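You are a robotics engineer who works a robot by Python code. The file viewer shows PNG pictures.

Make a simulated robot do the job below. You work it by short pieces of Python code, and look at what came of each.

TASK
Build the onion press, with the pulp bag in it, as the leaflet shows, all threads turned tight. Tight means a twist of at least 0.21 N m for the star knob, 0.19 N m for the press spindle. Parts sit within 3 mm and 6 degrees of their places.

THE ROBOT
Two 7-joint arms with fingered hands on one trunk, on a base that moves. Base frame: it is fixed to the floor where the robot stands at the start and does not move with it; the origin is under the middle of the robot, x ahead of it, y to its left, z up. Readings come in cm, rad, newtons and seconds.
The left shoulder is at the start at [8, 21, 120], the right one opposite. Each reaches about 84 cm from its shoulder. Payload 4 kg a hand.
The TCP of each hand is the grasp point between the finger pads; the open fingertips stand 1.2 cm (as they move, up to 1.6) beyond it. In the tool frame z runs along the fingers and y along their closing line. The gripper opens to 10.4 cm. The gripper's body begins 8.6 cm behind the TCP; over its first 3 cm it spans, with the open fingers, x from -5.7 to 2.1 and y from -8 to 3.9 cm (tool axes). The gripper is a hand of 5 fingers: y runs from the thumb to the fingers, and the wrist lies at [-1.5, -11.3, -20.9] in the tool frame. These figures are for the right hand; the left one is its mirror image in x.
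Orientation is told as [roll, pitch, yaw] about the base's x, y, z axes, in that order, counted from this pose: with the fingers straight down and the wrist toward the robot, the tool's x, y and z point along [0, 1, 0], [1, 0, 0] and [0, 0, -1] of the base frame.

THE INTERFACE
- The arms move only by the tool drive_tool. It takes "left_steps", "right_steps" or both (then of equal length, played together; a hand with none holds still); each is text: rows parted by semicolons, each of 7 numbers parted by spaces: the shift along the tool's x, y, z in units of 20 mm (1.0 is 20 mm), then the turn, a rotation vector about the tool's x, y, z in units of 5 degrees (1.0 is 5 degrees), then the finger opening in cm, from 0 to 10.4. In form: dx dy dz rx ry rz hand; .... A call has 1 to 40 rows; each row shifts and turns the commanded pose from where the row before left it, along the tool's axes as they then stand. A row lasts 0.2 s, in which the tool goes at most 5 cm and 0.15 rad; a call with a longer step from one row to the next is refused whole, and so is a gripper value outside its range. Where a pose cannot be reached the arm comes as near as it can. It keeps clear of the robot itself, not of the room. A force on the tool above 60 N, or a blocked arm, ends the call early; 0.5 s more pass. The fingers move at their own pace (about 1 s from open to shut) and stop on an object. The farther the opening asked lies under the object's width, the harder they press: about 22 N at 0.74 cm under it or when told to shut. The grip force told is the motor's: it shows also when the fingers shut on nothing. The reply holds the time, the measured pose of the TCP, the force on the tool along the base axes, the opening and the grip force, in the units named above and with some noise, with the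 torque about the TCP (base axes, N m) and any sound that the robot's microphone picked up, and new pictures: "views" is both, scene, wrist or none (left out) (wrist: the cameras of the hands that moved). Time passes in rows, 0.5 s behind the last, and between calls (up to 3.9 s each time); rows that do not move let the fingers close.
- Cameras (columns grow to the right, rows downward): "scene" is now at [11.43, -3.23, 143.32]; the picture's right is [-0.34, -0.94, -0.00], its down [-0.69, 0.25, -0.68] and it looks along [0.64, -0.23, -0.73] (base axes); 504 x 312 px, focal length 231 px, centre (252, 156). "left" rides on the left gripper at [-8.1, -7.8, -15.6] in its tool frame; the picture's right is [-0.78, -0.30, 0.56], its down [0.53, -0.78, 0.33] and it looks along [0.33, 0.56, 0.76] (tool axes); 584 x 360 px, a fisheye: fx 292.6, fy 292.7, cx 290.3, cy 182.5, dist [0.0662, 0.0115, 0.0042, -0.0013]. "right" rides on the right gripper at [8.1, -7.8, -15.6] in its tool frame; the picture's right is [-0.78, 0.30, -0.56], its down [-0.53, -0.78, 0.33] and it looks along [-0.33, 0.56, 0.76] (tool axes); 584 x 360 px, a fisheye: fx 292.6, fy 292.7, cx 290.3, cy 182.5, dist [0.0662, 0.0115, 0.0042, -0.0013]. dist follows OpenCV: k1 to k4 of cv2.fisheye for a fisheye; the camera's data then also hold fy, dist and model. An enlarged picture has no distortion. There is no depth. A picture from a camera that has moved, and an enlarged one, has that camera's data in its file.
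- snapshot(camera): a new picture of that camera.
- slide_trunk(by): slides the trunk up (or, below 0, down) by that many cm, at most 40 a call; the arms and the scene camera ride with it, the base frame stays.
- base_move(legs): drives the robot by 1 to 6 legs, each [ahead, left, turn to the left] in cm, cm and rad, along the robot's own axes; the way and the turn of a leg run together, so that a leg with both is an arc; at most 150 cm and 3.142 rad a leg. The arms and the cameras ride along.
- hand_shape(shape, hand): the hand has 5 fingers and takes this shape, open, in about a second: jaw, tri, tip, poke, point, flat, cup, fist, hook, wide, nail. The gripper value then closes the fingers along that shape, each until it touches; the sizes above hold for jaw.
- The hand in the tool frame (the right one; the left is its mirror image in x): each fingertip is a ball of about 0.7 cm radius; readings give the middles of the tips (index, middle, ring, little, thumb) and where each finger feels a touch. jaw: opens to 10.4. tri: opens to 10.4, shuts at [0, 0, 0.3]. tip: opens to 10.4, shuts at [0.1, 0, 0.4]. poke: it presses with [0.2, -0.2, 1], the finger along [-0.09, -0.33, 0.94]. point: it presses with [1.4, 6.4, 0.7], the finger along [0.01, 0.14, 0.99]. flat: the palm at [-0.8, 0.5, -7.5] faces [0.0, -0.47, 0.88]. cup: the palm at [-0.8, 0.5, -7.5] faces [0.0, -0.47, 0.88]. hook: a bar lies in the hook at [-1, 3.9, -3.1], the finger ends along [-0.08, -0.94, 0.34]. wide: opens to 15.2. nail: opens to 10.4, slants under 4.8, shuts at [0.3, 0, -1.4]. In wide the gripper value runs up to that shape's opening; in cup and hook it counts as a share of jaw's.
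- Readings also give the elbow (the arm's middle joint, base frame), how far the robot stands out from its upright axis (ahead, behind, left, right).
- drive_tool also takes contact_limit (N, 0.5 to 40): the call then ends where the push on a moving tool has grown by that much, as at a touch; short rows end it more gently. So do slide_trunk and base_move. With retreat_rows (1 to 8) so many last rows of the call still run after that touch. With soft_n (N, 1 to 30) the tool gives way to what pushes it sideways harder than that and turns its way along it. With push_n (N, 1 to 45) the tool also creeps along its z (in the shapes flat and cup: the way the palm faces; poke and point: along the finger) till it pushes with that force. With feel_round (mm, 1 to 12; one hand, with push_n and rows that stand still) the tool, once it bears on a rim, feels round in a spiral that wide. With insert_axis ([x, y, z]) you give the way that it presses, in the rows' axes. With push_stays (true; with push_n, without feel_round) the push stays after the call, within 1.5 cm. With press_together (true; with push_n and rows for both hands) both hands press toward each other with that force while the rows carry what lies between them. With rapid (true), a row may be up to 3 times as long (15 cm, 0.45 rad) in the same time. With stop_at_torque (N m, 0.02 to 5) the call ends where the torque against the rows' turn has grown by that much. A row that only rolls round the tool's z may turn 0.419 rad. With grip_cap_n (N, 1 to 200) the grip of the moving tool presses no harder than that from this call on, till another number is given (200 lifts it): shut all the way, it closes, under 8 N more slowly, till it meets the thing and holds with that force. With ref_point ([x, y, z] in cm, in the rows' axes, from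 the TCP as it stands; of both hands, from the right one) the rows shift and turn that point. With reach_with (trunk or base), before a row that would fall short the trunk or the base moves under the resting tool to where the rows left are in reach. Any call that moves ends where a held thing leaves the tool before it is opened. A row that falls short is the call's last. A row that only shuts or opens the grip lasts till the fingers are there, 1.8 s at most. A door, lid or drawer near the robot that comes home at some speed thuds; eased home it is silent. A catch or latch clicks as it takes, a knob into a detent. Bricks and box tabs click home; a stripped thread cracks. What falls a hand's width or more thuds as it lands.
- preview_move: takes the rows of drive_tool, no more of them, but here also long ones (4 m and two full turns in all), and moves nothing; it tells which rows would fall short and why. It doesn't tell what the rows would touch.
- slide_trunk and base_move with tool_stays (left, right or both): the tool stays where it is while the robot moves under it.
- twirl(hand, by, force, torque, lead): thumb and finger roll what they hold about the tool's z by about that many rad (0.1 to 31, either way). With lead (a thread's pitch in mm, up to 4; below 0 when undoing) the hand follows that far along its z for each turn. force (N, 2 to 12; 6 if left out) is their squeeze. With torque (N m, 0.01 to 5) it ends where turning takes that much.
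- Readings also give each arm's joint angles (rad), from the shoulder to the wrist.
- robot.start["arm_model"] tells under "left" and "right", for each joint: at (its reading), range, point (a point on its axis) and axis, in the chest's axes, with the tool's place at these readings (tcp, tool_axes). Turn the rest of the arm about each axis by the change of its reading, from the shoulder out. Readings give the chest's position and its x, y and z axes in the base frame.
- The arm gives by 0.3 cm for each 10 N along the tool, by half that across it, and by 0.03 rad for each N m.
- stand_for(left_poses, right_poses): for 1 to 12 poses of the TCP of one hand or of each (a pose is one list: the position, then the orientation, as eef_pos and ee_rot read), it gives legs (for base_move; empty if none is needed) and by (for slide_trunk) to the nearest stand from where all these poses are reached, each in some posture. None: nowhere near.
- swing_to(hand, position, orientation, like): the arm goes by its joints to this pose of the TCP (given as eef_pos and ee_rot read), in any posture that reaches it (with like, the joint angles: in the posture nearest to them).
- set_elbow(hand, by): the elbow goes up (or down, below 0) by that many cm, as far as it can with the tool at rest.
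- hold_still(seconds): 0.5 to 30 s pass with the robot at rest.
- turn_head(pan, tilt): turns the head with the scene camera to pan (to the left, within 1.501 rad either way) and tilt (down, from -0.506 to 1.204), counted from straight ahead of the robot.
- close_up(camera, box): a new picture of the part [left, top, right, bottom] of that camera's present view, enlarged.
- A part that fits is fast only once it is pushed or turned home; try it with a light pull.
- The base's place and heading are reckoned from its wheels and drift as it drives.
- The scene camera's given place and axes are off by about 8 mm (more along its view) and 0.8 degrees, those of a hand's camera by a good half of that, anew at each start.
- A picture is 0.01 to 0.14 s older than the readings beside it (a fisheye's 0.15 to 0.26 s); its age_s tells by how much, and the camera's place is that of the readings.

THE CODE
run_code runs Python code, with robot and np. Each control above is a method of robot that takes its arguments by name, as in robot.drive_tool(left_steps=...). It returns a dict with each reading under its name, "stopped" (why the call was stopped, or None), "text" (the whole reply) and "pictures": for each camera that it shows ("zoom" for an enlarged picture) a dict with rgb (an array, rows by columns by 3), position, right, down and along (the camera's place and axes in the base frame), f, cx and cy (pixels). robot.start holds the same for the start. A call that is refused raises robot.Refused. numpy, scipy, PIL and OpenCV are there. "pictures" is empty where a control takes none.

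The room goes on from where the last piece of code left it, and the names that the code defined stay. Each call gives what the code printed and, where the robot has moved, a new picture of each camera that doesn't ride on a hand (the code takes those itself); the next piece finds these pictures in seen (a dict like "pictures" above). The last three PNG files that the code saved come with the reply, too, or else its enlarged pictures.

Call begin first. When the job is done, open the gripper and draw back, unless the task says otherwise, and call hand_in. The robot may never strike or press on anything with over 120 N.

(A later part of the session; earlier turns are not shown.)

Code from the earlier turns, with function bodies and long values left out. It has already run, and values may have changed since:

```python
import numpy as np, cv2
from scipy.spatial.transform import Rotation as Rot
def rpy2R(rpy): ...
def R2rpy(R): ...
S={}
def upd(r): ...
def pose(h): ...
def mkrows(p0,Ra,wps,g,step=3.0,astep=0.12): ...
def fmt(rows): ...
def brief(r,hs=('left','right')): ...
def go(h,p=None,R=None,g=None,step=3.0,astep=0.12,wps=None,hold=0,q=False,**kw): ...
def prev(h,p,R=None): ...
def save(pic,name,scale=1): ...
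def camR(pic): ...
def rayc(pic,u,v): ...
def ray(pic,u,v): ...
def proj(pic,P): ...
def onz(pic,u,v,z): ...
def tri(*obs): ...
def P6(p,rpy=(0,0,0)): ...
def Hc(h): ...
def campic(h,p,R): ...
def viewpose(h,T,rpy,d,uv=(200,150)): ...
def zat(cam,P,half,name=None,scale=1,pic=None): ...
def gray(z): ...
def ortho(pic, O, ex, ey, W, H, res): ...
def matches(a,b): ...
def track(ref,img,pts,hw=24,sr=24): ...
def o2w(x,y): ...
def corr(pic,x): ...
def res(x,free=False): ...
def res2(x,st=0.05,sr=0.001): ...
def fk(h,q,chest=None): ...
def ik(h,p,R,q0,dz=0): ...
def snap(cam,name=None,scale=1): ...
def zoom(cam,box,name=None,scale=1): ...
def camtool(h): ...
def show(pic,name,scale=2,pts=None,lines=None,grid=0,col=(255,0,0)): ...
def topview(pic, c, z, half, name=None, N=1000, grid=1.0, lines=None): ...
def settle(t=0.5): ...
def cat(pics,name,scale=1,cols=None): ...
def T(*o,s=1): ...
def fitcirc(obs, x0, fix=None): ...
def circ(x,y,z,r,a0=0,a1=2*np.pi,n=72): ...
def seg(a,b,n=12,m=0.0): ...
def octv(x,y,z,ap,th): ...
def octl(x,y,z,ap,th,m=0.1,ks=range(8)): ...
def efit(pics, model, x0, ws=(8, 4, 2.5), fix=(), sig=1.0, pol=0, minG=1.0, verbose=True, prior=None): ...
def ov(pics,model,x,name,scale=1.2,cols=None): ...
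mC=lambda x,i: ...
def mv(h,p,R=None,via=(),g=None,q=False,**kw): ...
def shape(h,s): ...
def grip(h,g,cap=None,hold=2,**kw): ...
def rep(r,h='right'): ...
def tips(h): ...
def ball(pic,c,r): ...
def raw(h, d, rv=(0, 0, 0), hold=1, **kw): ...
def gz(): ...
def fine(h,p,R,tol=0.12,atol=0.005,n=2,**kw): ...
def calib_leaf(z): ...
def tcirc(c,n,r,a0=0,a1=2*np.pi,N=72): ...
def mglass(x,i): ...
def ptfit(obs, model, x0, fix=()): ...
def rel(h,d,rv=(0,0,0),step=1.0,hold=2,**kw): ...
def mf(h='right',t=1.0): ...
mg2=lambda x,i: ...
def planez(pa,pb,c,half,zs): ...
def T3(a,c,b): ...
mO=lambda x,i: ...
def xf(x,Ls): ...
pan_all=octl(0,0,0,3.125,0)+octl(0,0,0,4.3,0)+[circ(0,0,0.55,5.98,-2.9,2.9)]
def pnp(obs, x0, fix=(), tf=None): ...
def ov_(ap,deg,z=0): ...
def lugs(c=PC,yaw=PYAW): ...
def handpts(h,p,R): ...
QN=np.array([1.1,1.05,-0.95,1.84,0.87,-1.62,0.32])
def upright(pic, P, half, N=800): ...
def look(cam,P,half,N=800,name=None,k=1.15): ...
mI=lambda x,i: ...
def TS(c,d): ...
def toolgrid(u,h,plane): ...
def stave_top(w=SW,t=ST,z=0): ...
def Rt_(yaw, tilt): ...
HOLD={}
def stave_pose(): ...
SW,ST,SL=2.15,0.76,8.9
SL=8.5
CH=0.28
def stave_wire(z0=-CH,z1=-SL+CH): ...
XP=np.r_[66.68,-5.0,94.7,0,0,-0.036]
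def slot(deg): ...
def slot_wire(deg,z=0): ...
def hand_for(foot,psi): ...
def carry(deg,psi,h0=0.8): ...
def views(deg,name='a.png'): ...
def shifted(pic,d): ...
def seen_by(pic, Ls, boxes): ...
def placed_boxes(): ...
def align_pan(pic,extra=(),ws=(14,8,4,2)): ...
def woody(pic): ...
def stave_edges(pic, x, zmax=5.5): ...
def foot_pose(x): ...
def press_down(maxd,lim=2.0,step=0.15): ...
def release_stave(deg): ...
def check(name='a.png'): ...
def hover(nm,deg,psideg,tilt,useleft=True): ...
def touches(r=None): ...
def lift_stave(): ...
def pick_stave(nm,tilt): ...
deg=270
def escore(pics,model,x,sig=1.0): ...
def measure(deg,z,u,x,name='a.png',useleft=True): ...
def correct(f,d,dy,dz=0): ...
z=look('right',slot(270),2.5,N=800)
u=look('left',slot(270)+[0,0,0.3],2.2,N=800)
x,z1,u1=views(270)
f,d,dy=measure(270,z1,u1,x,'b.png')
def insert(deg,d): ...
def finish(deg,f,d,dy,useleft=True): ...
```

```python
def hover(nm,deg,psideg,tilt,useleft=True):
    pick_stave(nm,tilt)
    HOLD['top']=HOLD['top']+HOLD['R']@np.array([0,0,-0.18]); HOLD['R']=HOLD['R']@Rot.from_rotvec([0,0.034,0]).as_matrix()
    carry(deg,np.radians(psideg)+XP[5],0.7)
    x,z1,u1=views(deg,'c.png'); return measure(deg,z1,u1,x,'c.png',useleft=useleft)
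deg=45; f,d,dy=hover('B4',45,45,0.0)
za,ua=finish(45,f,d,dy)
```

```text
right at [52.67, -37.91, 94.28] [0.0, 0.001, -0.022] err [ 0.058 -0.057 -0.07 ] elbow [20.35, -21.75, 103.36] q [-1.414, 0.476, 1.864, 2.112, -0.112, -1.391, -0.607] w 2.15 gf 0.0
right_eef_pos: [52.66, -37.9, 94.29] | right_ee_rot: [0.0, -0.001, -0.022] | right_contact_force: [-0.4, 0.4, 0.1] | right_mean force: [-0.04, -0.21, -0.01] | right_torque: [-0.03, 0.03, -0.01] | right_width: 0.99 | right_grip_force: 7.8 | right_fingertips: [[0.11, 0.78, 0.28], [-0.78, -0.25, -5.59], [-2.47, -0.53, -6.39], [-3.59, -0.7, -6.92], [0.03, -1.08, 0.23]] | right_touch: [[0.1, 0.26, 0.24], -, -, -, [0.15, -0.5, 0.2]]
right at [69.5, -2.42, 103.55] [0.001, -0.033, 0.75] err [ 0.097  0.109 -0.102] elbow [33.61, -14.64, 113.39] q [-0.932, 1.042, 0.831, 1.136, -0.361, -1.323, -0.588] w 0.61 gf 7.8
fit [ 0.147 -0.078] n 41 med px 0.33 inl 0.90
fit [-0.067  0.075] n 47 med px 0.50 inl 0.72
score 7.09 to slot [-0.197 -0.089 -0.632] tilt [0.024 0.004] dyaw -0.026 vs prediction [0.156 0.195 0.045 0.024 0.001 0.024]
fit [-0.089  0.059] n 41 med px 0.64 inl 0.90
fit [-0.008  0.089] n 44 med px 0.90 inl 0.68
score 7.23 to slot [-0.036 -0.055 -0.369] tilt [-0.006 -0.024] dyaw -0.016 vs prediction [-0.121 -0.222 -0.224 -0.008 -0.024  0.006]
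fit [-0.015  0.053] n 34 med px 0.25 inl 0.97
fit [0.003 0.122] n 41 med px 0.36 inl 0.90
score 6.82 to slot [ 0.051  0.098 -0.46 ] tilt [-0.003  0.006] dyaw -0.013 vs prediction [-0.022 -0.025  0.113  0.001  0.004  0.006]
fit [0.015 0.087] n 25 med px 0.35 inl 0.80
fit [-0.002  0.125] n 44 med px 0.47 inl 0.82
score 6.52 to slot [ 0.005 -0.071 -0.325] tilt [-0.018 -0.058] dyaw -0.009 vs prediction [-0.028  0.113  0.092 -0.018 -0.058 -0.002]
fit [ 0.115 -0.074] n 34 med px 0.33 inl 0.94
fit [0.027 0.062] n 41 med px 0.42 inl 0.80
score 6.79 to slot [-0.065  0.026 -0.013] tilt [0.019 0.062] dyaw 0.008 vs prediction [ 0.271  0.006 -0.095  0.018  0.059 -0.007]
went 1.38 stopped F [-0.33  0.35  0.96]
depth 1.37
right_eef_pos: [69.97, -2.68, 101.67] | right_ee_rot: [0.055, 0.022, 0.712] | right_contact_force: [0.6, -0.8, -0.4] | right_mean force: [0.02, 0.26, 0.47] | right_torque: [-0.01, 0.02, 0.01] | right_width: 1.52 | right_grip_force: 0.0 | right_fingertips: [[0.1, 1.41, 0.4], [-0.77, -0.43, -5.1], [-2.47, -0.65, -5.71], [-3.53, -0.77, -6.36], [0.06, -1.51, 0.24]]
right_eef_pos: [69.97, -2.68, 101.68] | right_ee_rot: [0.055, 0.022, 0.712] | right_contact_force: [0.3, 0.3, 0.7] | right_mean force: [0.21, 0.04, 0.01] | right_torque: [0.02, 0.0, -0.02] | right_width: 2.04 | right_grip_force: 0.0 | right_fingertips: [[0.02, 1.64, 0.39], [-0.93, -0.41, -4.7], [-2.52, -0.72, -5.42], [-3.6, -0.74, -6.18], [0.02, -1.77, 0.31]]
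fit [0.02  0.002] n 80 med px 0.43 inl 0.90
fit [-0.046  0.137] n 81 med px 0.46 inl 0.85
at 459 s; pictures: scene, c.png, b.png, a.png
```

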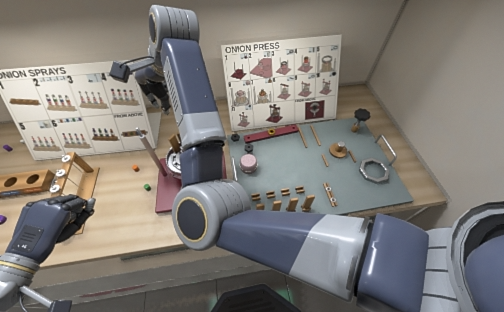

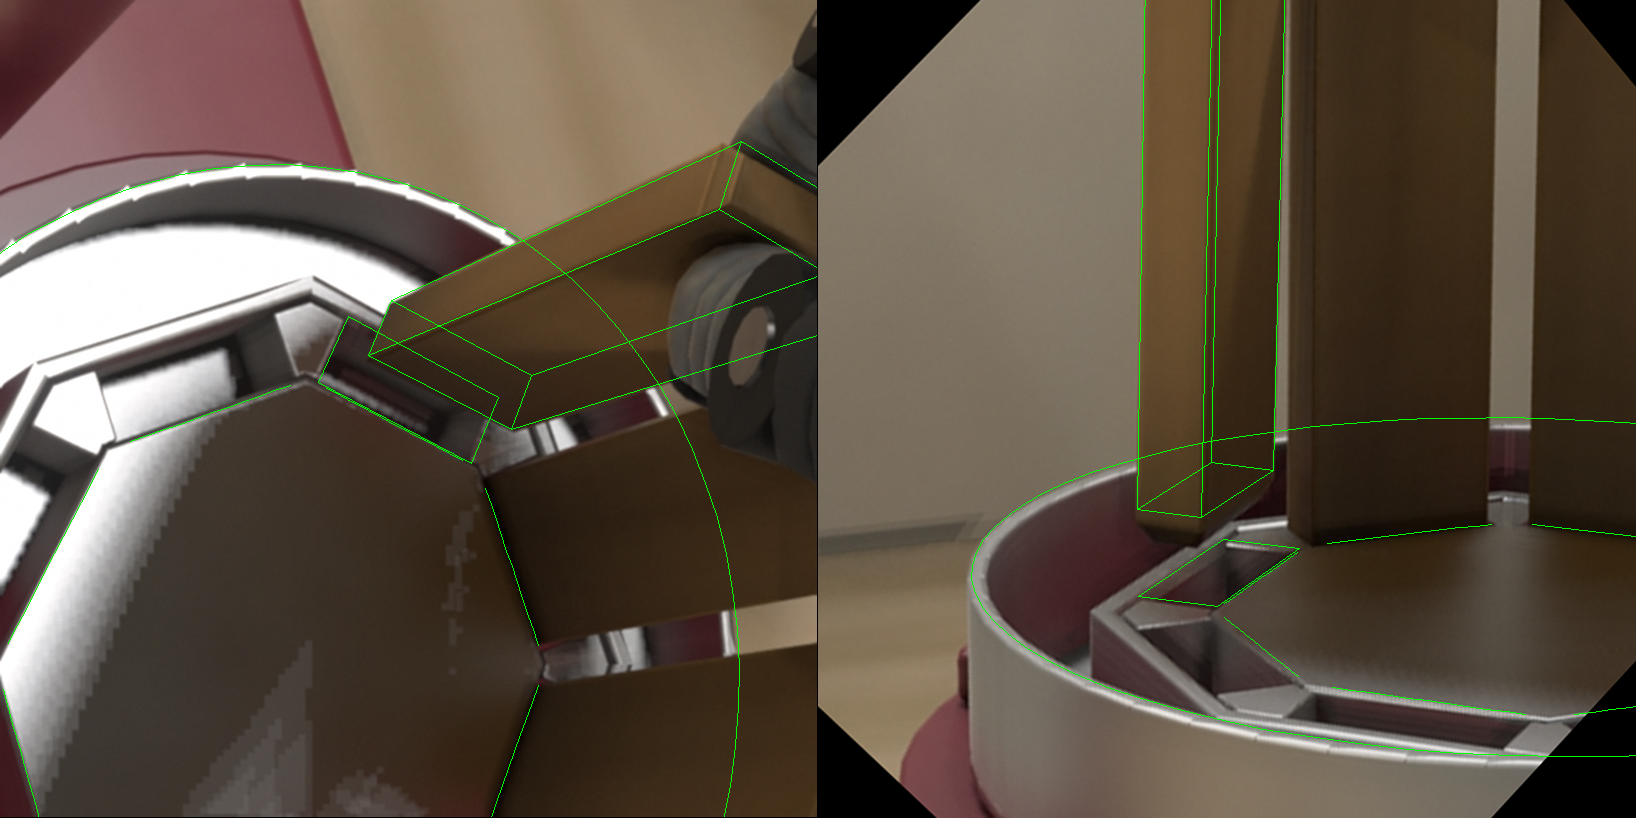

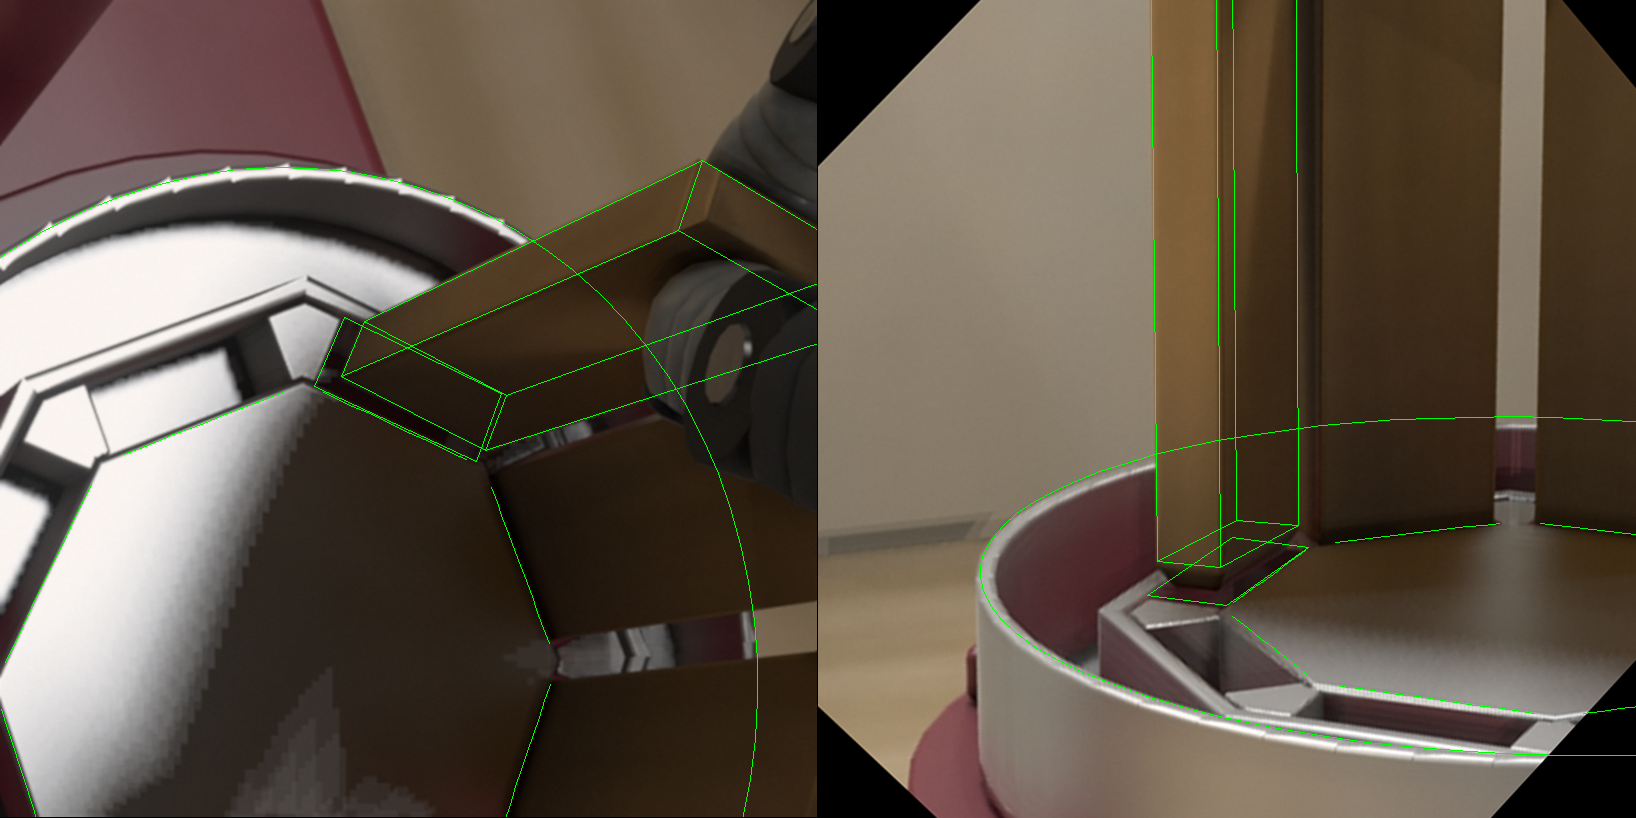

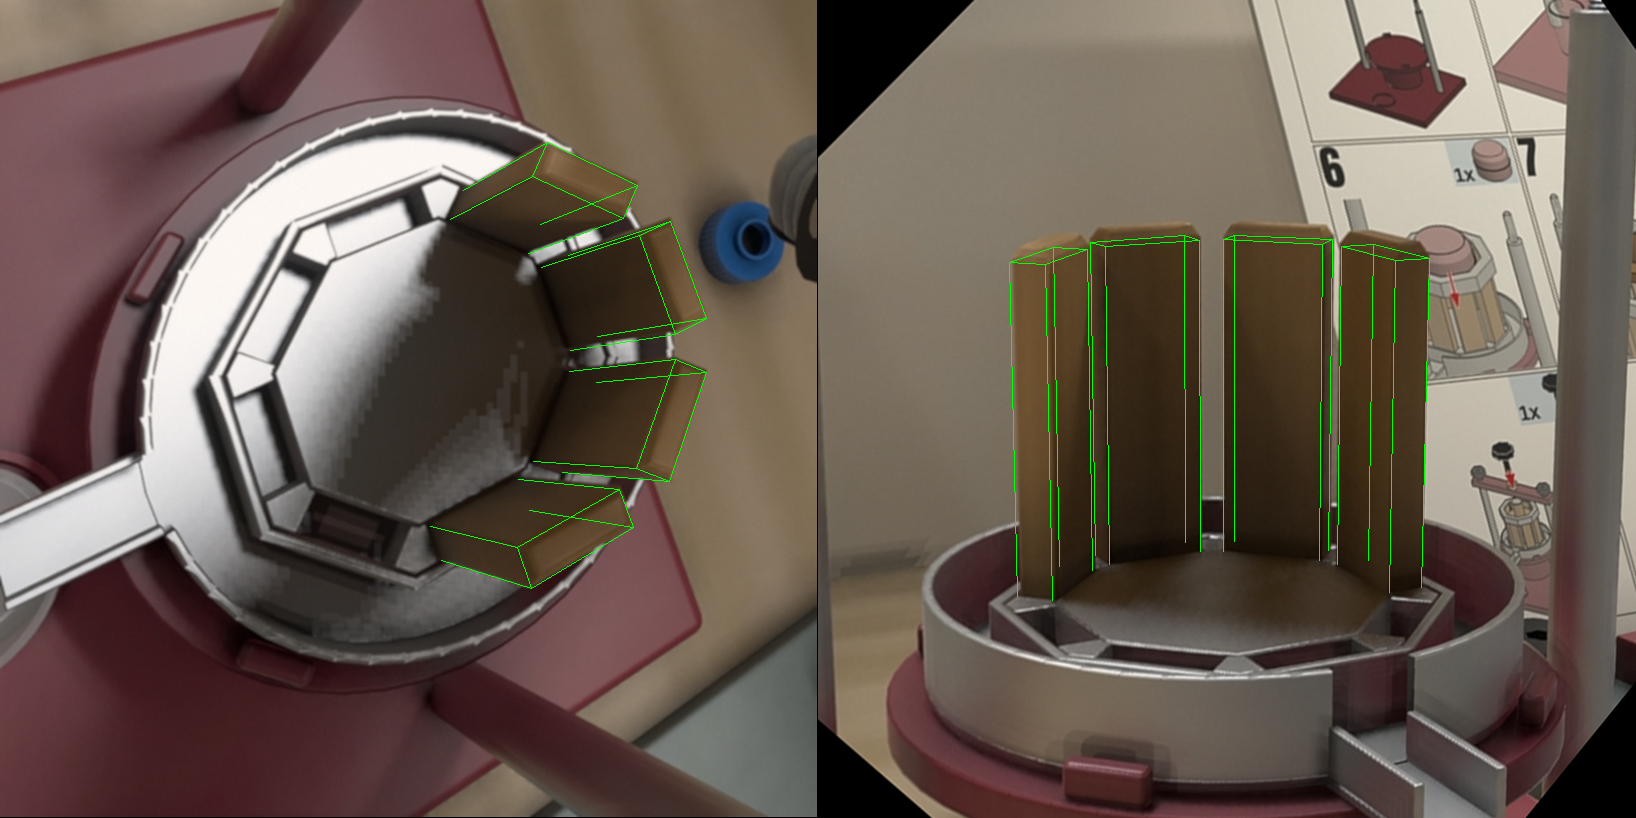

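```python
def topof(f): return f[:3]+Rot.from_rotvec([f[3],f[4],0]).as_matrix()@np.array([0,0,SL])
def measure(deg,z,u,x,name='a.png',useleft=True,first=False):
    held=[np.vstack(xf(x,stave_wire()))]
    za,dz=align_pan(z,held); f0=foot_pose(x); f0[:3]-=dz
    pics=[za]
    if useleft: ua,du=align_pan(u,held); pics.append(ua)
    else: ua=u
    E=[]
    for i,p in enumerate(pics):
        e=stave_edges(p,f0,5.2 if i==0 else 6.5); keep=seen_by(p,xf(f0,e),[B for B in placed_boxes() if np.linalg.norm(B.mean(0)[:2]-p['position'][:2])<np.linalg.norm(f0[:2]-p['position'][:2])]); E.append([e[k][j:j+2] for k,j in keep])
    W=[woody(p) for p in pics]; model=lambda x,i:xf(x,E[i]); best=None
    sa=0.012 if first else 0.004
    pr=lambda x:np.r_[(topof(x)-topof(f0))/np.array([.06,.06,.08]),(x-f0)[3:]/np.array([sa,sa,.008])]
    for a,b in((0,0),(-.025,0),(.025,0),(0,-.025),(0,.025)):
        er=np.array([np.cos(f0[5]),np.sin(f0[5])]); et=np.array([-er[1],er[0]]); sh=(a*er+b*et)*7.8
        g=f0.copy(); g[:2]+=sh; g[3]+=sh[1]/7.8; g[4]-=sh[0]/7.8
        g=efit(W,model,g,ws=(12,6,3),minG=2,verbose=False,prior=pr); s=escore(W,model,g)-0.01*np.sum(pr(g)**2)**0.5
        if best is None or s>best[0]: best=(s,g)
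    f=best[1]
    L=xf(f,stave_wire(CH,SL-CH))+slot_wire(deg)+xf(XP,pan_all[:8]+pan_all[-1:])
    cat([show(za,None,1.4,lines=L,col=(0,255,0)),show(ua,None,818/876,lines=L,col=(0,255,0))],name)
    d=slot(deg)-f[:3]; dy=(np.radians(deg)+XP[5]-f[5]+np.pi/2)%np.pi-np.pi/2
    print('score %.2f'%best[0],'to slot',d,'tilt',f[3:5],'dyaw %.3f'%dy,'vs prediction',f-f0)
    if np.abs(f-f0)[:3].max()<0.8 and np.abs(f-f0)[3:].max()<(0.07 if first else 0.03):
        p,R=pose('right'); Mf=Rot.from_rotvec([f[3],f[4],0]).as_matrix()@Rot.from_rotvec([0,0,f[5]]).as_matrix()
        HOLD['R']=R.T@Mf; HOLD['top']=R.T@(f[:3]+dz+Mf@[0,0,SL]-p)
    else: raise RuntimeError('odd fit')
    return f,d,dy
def hover(nm,deg,psideg,tilt,useleft=True):
    pick_stave(nm,tilt)
    HOLD['top']=HOLD['top']+HOLD['R']@np.array([0,0,-0.15]); HOLD['R']=HOLD['R']@Rot.from_rotvec([0,0.028,0]).as_matrix()
    carry(deg,np.radians(psideg)+XP[5],0.7)
    x,z1,u1=views(deg,'c.png'); return measure(deg,z1,u1,x,'c.png',useleft=useleft,first=True)
deg=225; f,d,dy=hover('F4',225,45,0.16)
```

```text
right at [46.7, -37.61, 94.44] [-0.16, -0.002, -0.021] err [-0.012  0.058  0.094] elbow [15.88, -13.47, 110.16] q [-1.672, 0.82, 2.208, 2.29, -0.25, -1.145, -0.904] w 2.41 gf 0.0
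right_eef_pos: [46.7, -37.62, 94.47] | right_ee_rot: [-0.16, -0.004, -0.021] | right_contact_force: [0.4, 0.4, -0.7] | right_mean force: [-0.14, -0.19, -0.11] | right_torque: [0.01, -0.01, 0.01] | right_width: 1.04 | right_grip_force: 7.8 | right_fingertips: [[0.04, 0.82, 0.22], [-0.77, -0.23, -5.79], [-2.46, -0.48, -6.49], [-3.65, -0.58, -6.95], [0.04, -1.11, 0.14]] | right_touch: [[0.09, 0.27, 0.36], -, -, -, [0.08, -0.53, 0.16]]
right at [63.99, -7.44, 103.75] [-0.164, -0.023, 0.75] err [ 0.038 -0.043 -0.05 ] elbow [25.64, -9.86, 115.73] q [-1.285, 1.094, 1.239, 1.52, -0.66, -1.276, -0.894] w 0.57 gf 7.8
fit [ 0.061 -0.102] n 39 med px 0.28 inl 0.85
fit [-0.068  0.096] n 43 med px 0.51 inl 0.86
score 4.05 to slot [-0.476  0.492 -0.706] tilt [-0.052 -0.047] dyaw 0.044 vs prediction [ 0.515 -0.427 -0.036 -0.045 -0.049 -0.044]
at 486 s; pictures: scene, c.png
```

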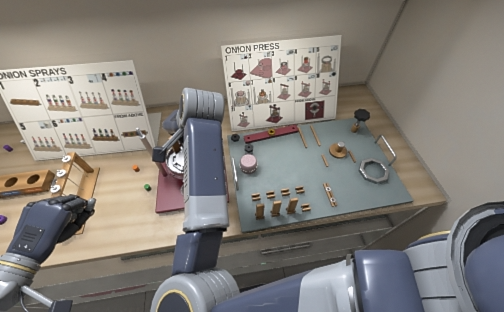

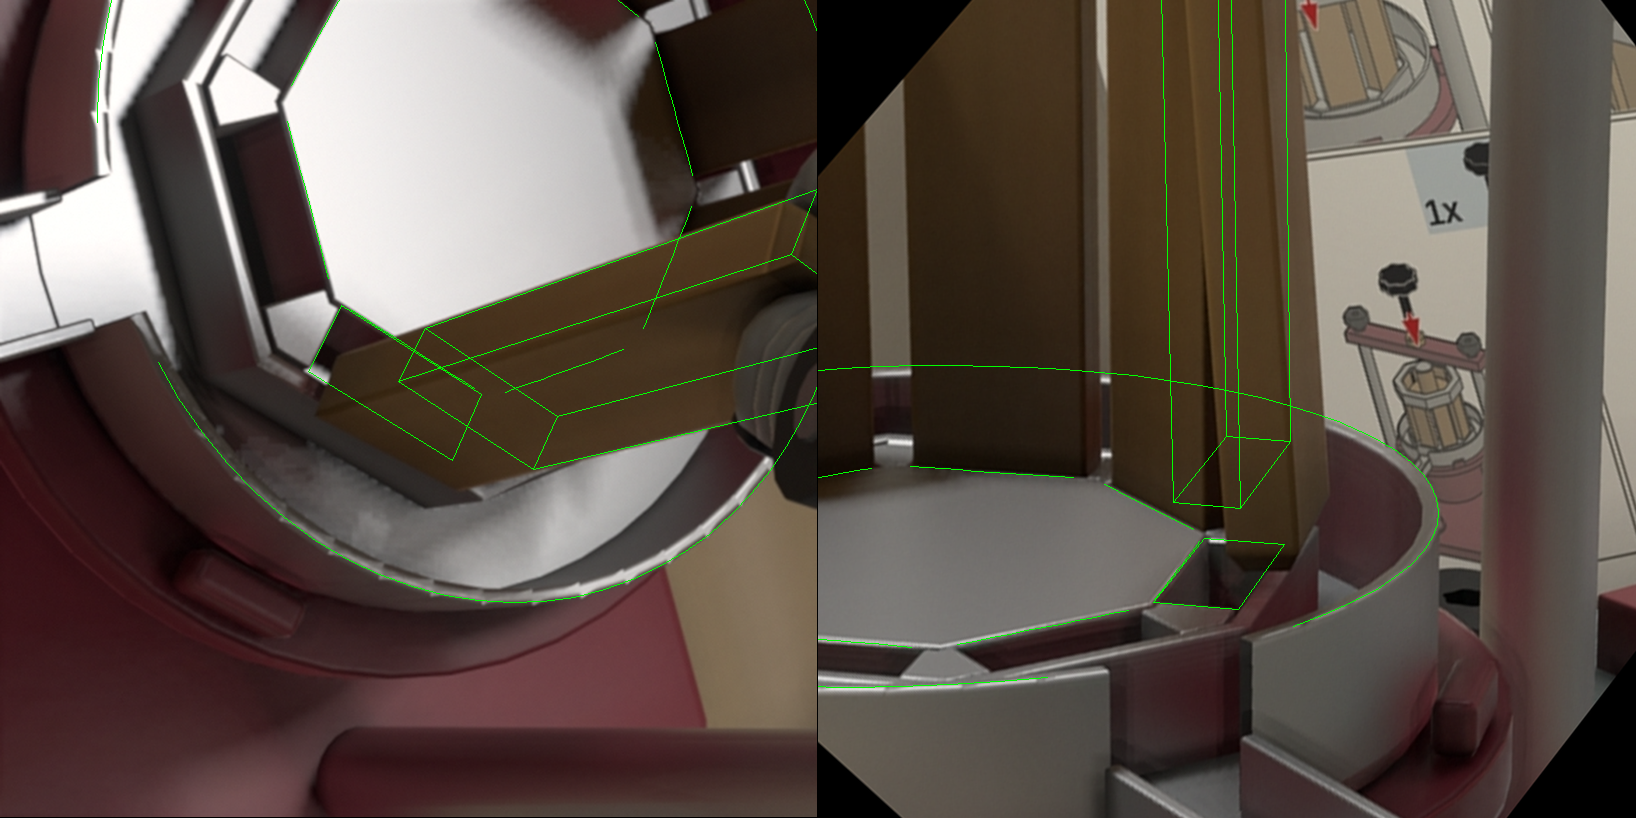

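```python
print(mf(t=0.5),S['right_touch'],S['right_fingertips'])
r=raw('right',[0,0,0.6],hold=2)
u=look('left',slot(225)+[0,0,5],6,N=876); z=zat('right',slot(225)+[0,0,5],70); cat([show(z,None,1.5),u],'a.png'); print(S['right_touch'])
```

```text
[ 0.25 -0.27 -0.14] [[0.07, 0.43, 0.4], None, None, None, [0.06, -0.37, 0.24]] [[0.14, 0.9, 0.33], [-0.74, -0.15, -5.9], [-2.46, -0.48, -6.49], [-3.65, -0.58, -6.95], [0.15, -1.04, 0.14]]
[[0.1, 0.51, 0.45], None, None, None, [0.12, -0.35, 0.3]]
at 487 s; pictures: scene, a.png
```

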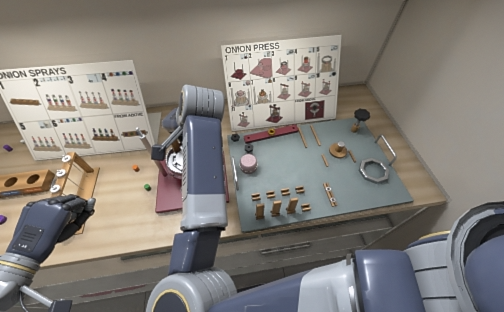

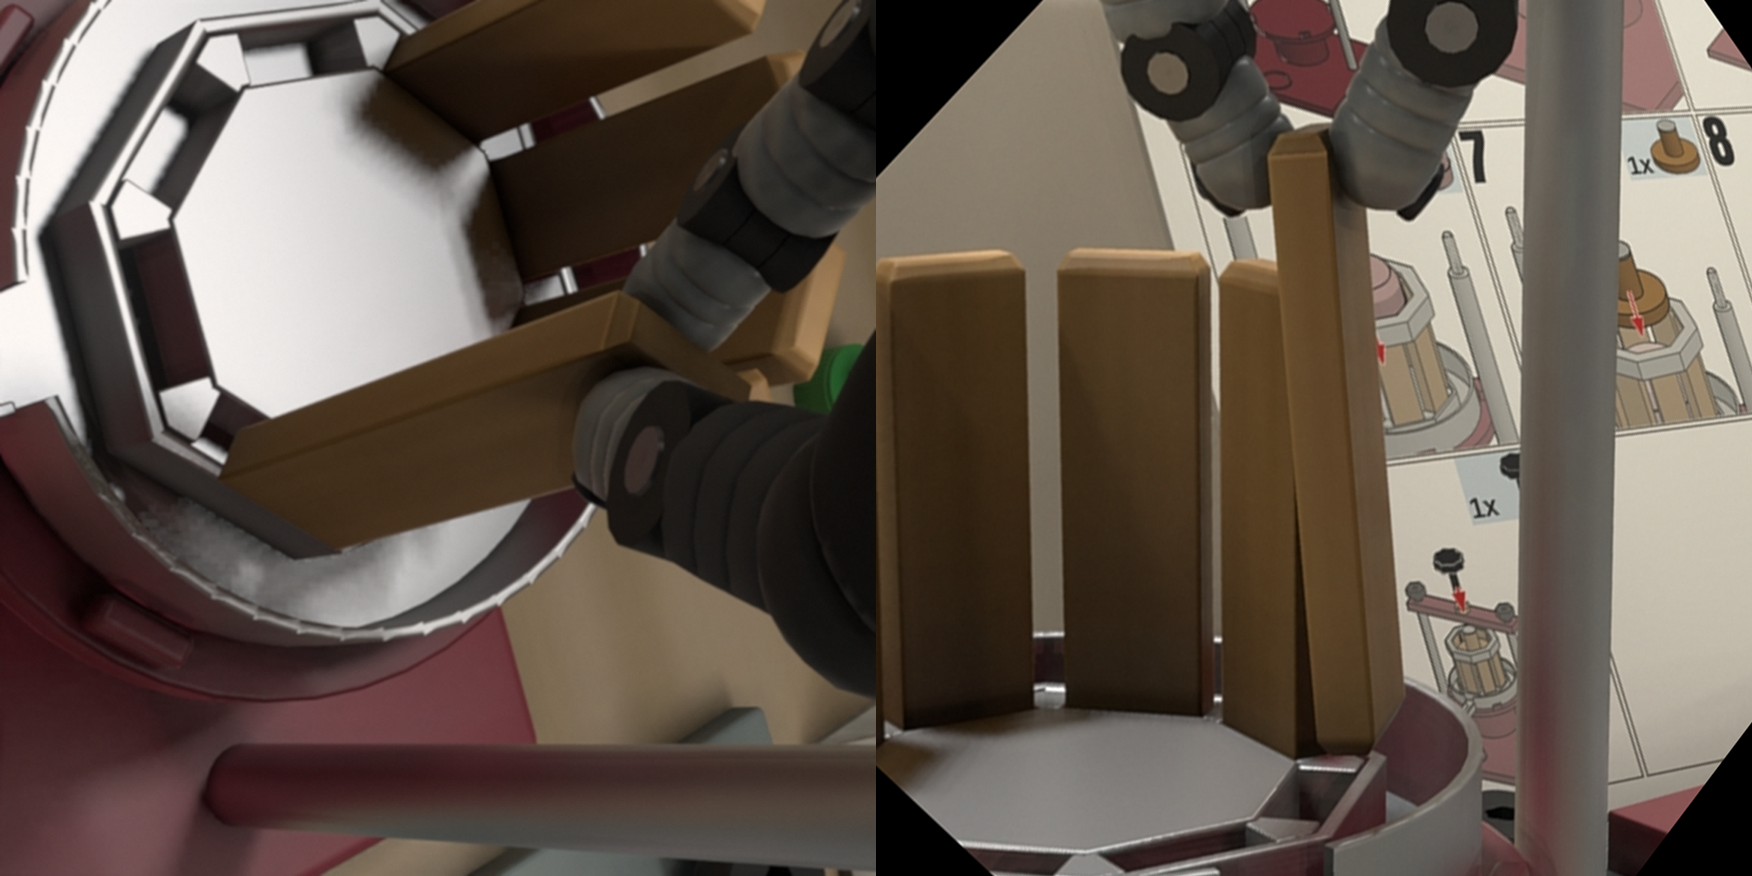

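```python
def manual(deg,z,u,wz,wu,sz=1.5):
    x=stave_pose(); held=[np.vstack(xf(x,stave_wire()))]
    za,dz=align_pan(z,held); ua,du=align_pan(u,held)
    P=lambda k:[k[0]*ST/2,k[1]*SW/2,SL-CH if k[2] else CH]
    f=pnp([(za,P(k),uv,sz) for k,uv in wz.items()]+[(ua,P(k),(uv[0]-876,uv[1]),1) for k,uv in wu.items()],foot_pose(x))
    p,R=pose('right'); Mf=Rot.from_rotvec([f[3],f[4],0]).as_matrix()@Rot.from_rotvec([0,0,f[5]]).as_matrix()
    HOLD['R']=R.T@Mf; HOLD['top']=R.T@(f[:3]+dz+Mf@[0,0,SL]-p)
    d=slot(deg)-f[:3]; dy=(np.radians(deg)+XP[5]-f[5]+np.pi/2)%np.pi-np.pi/2; print(d,dy,HOLD['top']); return f,d,dy
f,d,dy=manual(225,z,u,{(1,1,0):(239,429),(-1,1,0):(220,476),(-1,-1,0):(337,552),(1,1,1):(612,292),(-1,1,1):(600,347)},{(1,1,0):(1317,741),(-1,1,0):(1368,742),(-1,-1,0):(1404,693),(1,1,1):(1269,153),(-1,1,1):(1326,150)})
correct(f,d,dy,min(0,d[2]+0.5))
x,z1,u1=views(225,'c.png'); f,d,dy=measure(225,z1,u1,x,'b.png')
```

```text
fit [0.084 0.04 ] n 63 med px 0.47 inl 0.95
fit [-0.068  0.098] n 43 med px 0.55 inl 0.77
pnp [63.427 -7.947 95.64  -0.057  0.053  0.731] res [1.3 0.9 2.2 1.7 4.5 3.3 3.8 0.4 0.8 1.4]
[ 0.603  0.481 -0.94 ] 0.018615474707726065 [-0.1   -0.159  0.254]
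fit [ 0.035 -0.002] n 38 med px 0.38 inl 0.79
fit [-0.108  0.129] n 41 med px 0.78 inl 0.73
score 5.83 to slot [-0.064  0.01  -0.393] tilt [0.004 0.013] dyaw -0.001 vs prediction [-0.008  0.065  0.119  0.003  0.013  0.011]
at 488 s; pictures: scene, c.png, b.png
```

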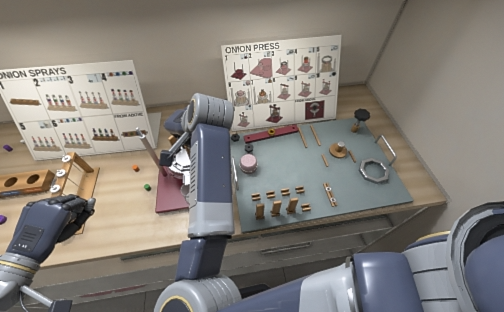

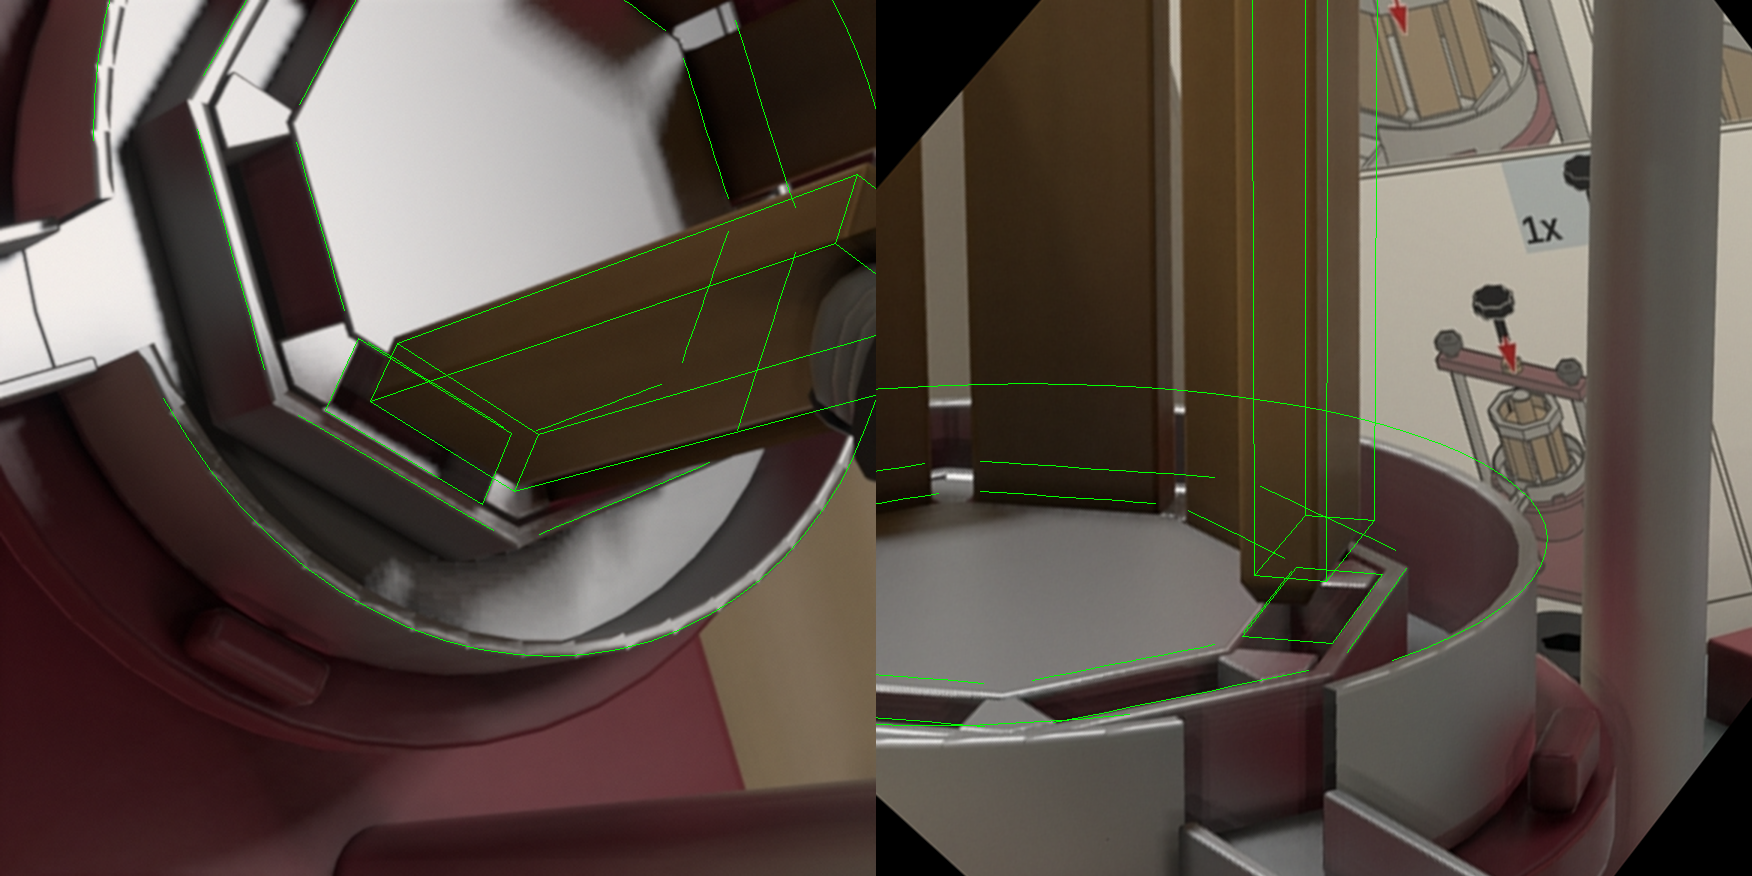

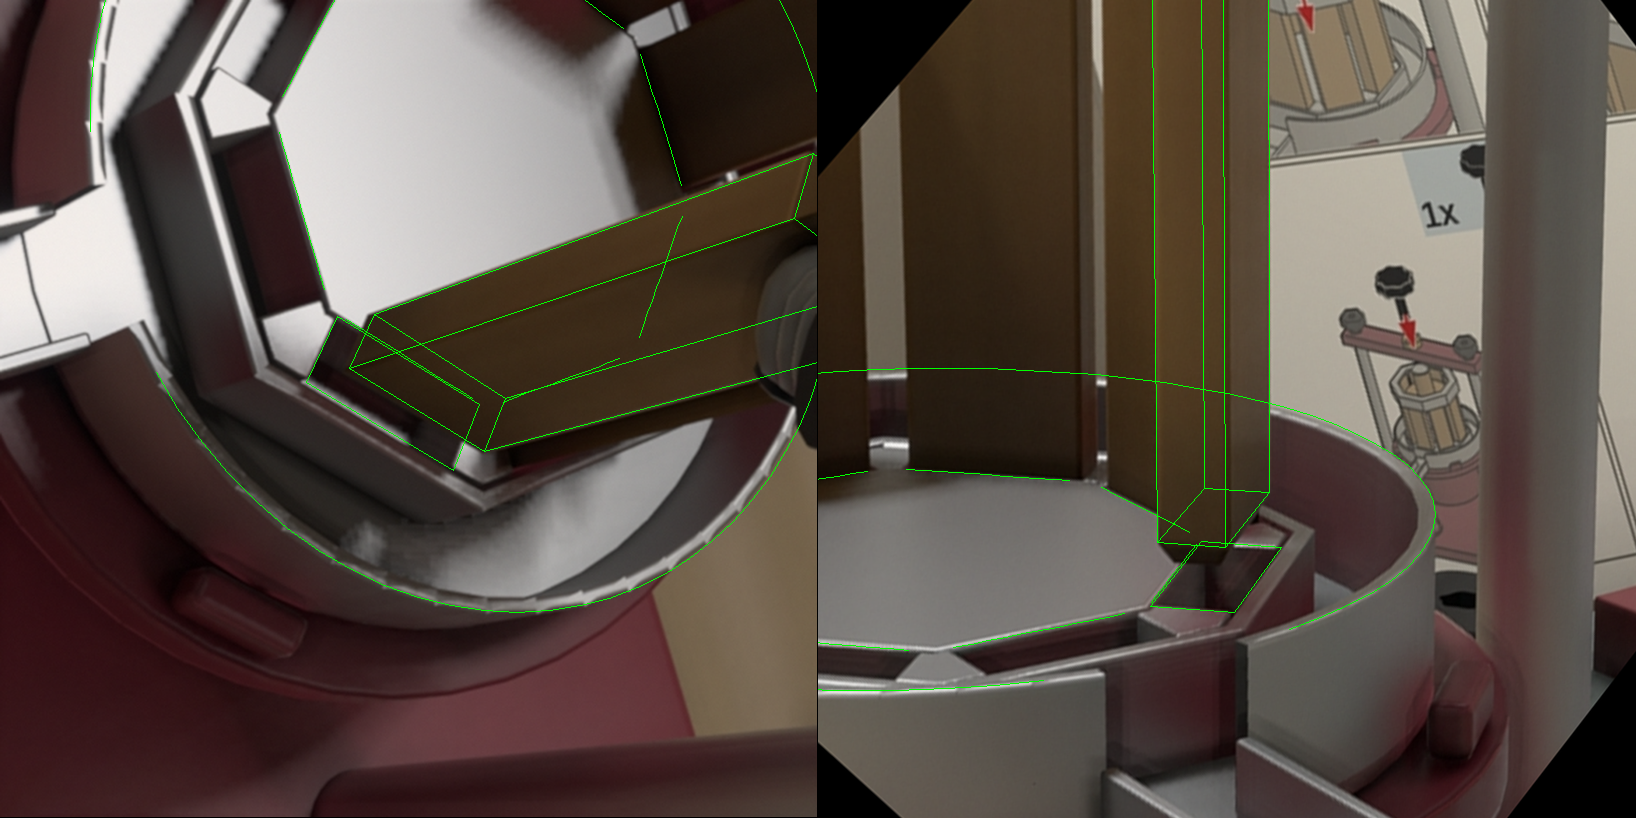

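```python
za,ua=finish(225,f,d,dy)
```

```text
went 1.69 stopped F [-0.06 -0.42  0.19]
depth 1.30
right_eef_pos: [64.2, -7.33, 102.11] | right_ee_rot: [-0.157, -0.103, 0.758] | right_contact_force: [1.1, -0.1, -0.4] | right_mean force: [-0.04, 0.14, 0.4] | right_torque: [0.01, -0.01, 0.0] | right_width: 1.32 | right_grip_force: 0.1 | right_fingertips: [[0.09, 1.35, 0.36], [-0.87, -0.28, -4.9], [-2.48, -0.75, -5.6], [-3.74, -0.8, -6.38], [-0.01, -1.6, 0.37]]
right_eef_pos: [64.2, -7.32, 102.12] | right_ee_rot: [-0.157, -0.103, 0.758] | right_contact_force: [0.1, -0.1, 0.2] | right_mean force: [-0.14, -0.03, 0.1] | right_torque: [-0.03, 0.02, -0.01] | right_width: 1.89 | right_grip_force: 0.2 | right_fingertips: [[0.04, 1.74, 0.44], [-0.77, -0.3, -4.66], [-2.49, -0.71, -5.48], [-3.52, -0.82, -6.18], [-0.08, -1.79, 0.31]]
fit [0.08  0.068] n 77 med px 0.26 inl 0.96
fit [-0.042  0.132] n 75 med px 0.72 inl 0.72
at 498 s; pictures: scene, a.png
```

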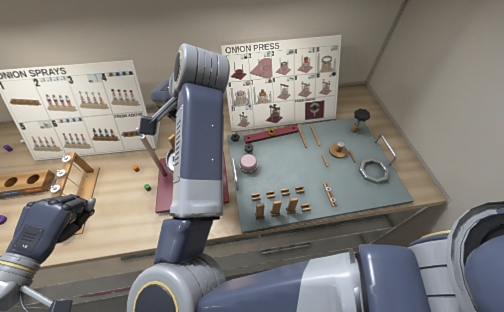

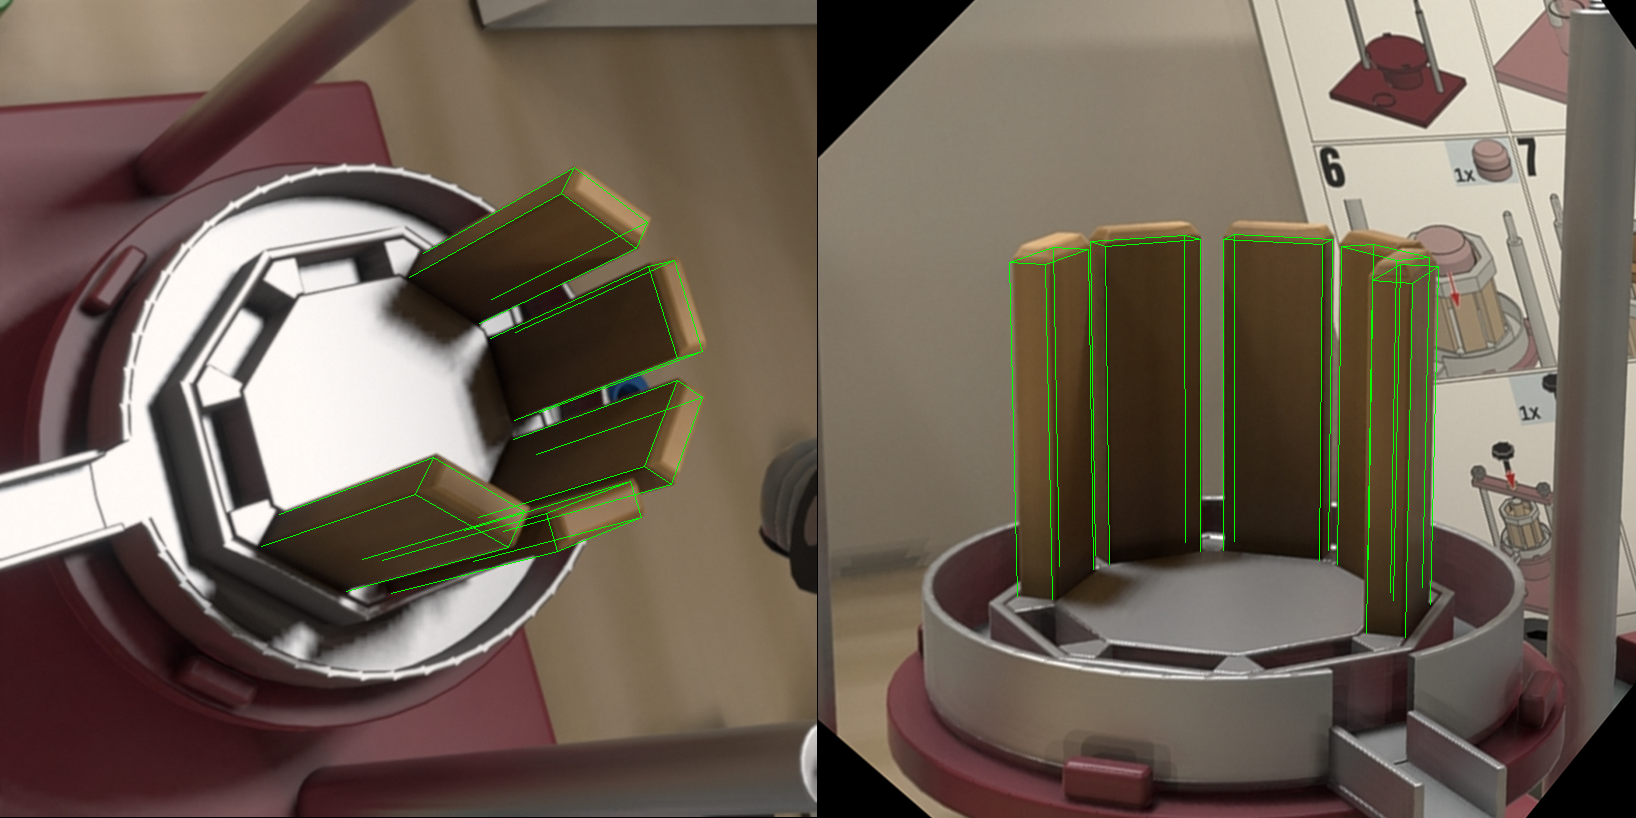

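```python
def reset_elbow(p=(55,-42,117),yaw=0.2):
    p=np.array(p,float); q,e,pts_=ik('right',p,rpy2R([0,0,yaw]),QN)
    try:
        r=upd(robot.swing_to(hand='right',position=[float(a) for a in p],orientation=[0,0,yaw],like=[float(x) for x in q])); print(r['stopped'],r['right_joint angles'],r['right_elbow'])
    except robot.Refused as e: print(e)
mv('right',[56,-42,115],0.2,via=[([58,-10,113],0.6),([56,-20,114],0.4)])
reset_elbow((56,-43,115))
```

```text
right at [55.98, -41.97, 114.93] [0.002, 0.004, 0.198] err [-0.02  0.03 -0.07] elbow [42.61, -15.99, 131.24] q [-0.646, 1.625, 1.351, 2.049, -1.068, -1.738, -1.504] w 1.89 gf 0.1
None [1.213, 1.208, -0.967, 2.023, 1.19, -1.656, 0.349] [27.96, -62.39, 116.89]
at 509 s; pictures: scene
```

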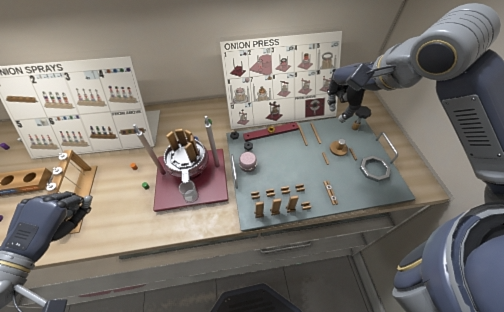

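```python
settle(); print(S['chest position'],S['left_eef_pos'],S['left_ee_rot'],S['robot x, y, heading'])
GZ=93.65
def hover(nm,deg,psideg,tilt,useleft=True):
    pick_stave(nm,tilt)
    HOLD['top']=HOLD['top']+HOLD['R']@np.array([0,0,-0.1]); HOLD['R']=HOLD['R']@Rot.from_rotvec([0,0.015,0]).as_matrix()
    carry(deg,np.radians(psideg)+XP[5],0.8)
    x,z1,u1=views(deg,'c.png'); return measure(deg,z1,u1,x,'c.png',useleft=useleft,first=True)
deg=90; f,d,dy=hover('F3',90,90,0.0)
look('left',[66.6,-1,104],8,N=800,name='b.png')
```

```text
[11.9, -15.0, 128.51] [50.72, 14.82, 105.03] [0.299, -0.798, -0.601] [11.6, -14.78, -0.005]
right at [46.8, -33.13, 93.94] [-0.002, 0.005, -0.019] err [-0.006 -0.045 -0.06 ] elbow [18.37, -58.57, 109.72] q [1.562, 0.815, -2.194, 2.286, 0.117, -1.318, 0.963] w 2.2 gf 0.0
right_eef_pos: [46.82, -33.13, 93.95] | right_ee_rot: [0.0, 0.003, -0.019] | right_contact_force: [0.6, 0.4, -0.3] | right_mean force: [-0.08, -0.16, -0.04] | right_torque: [-0.02, -0.01, 0.01] | right_width: 0.14 | right_grip_force: 8.2 | right_fingertips: [[0.12, 0.82, 0.42], [-0.81, -0.31, -5.54], [-2.53, -0.58, -6.31], [-3.62, -0.76, -6.86], [0.04, -1.02, 0.29]] | right_touch: [[0.05, 0.38, 0.36], -, -, -, [-0.01, -0.44, 0.37]]
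right at [66.97, -1.45, 103.37] [0.002, -0.009, 1.536] err [ 0.114 -0.091  0.04 ] elbow [47.89, -34.95, 119.21] q [-0.094, 1.234, -1.023, 0.819, 1.408, -1.232, -0.808] w 0.23 gf 8.2
fit [0.104 0.036] n 41 med px 0.42 inl 0.88
fit [0.016 0.005] n 52 med px 0.50 inl 0.94
score 5.75 to slot [ 0.012  0.344 -0.706] tilt [-0.041 -0.002] dyaw -0.109 vs prediction [-0.009 -0.231 -0.078 -0.038 -0.004  0.11 ]
Traceback (most recent call last):
  File "code97", line 9, in <module>
    deg=90; f,d,dy=hover('F3',90,90,0.0)
                   ~~~~~^^^^^^^^^^^^^^^^
  File "code97", line 8, in hover
    x,z1,u1=views(deg,'c.png'); return measure(deg,z1,u1,x,'c.png',useleft=useleft,first=True)
                                       ~~~~~~~^^^^^^^^^^^^^^^^^^^^^^^^^^^^^^^^^^^^^^^^^^^^^^^^
  File "code92", line 28, in measure
    else: raise RuntimeError('odd fit')
          ^^^^^^^^^^^^^^^^^^^^^^^^^^^^^
RuntimeError: odd fit
at 533 s; pictures: scene, c.png
```

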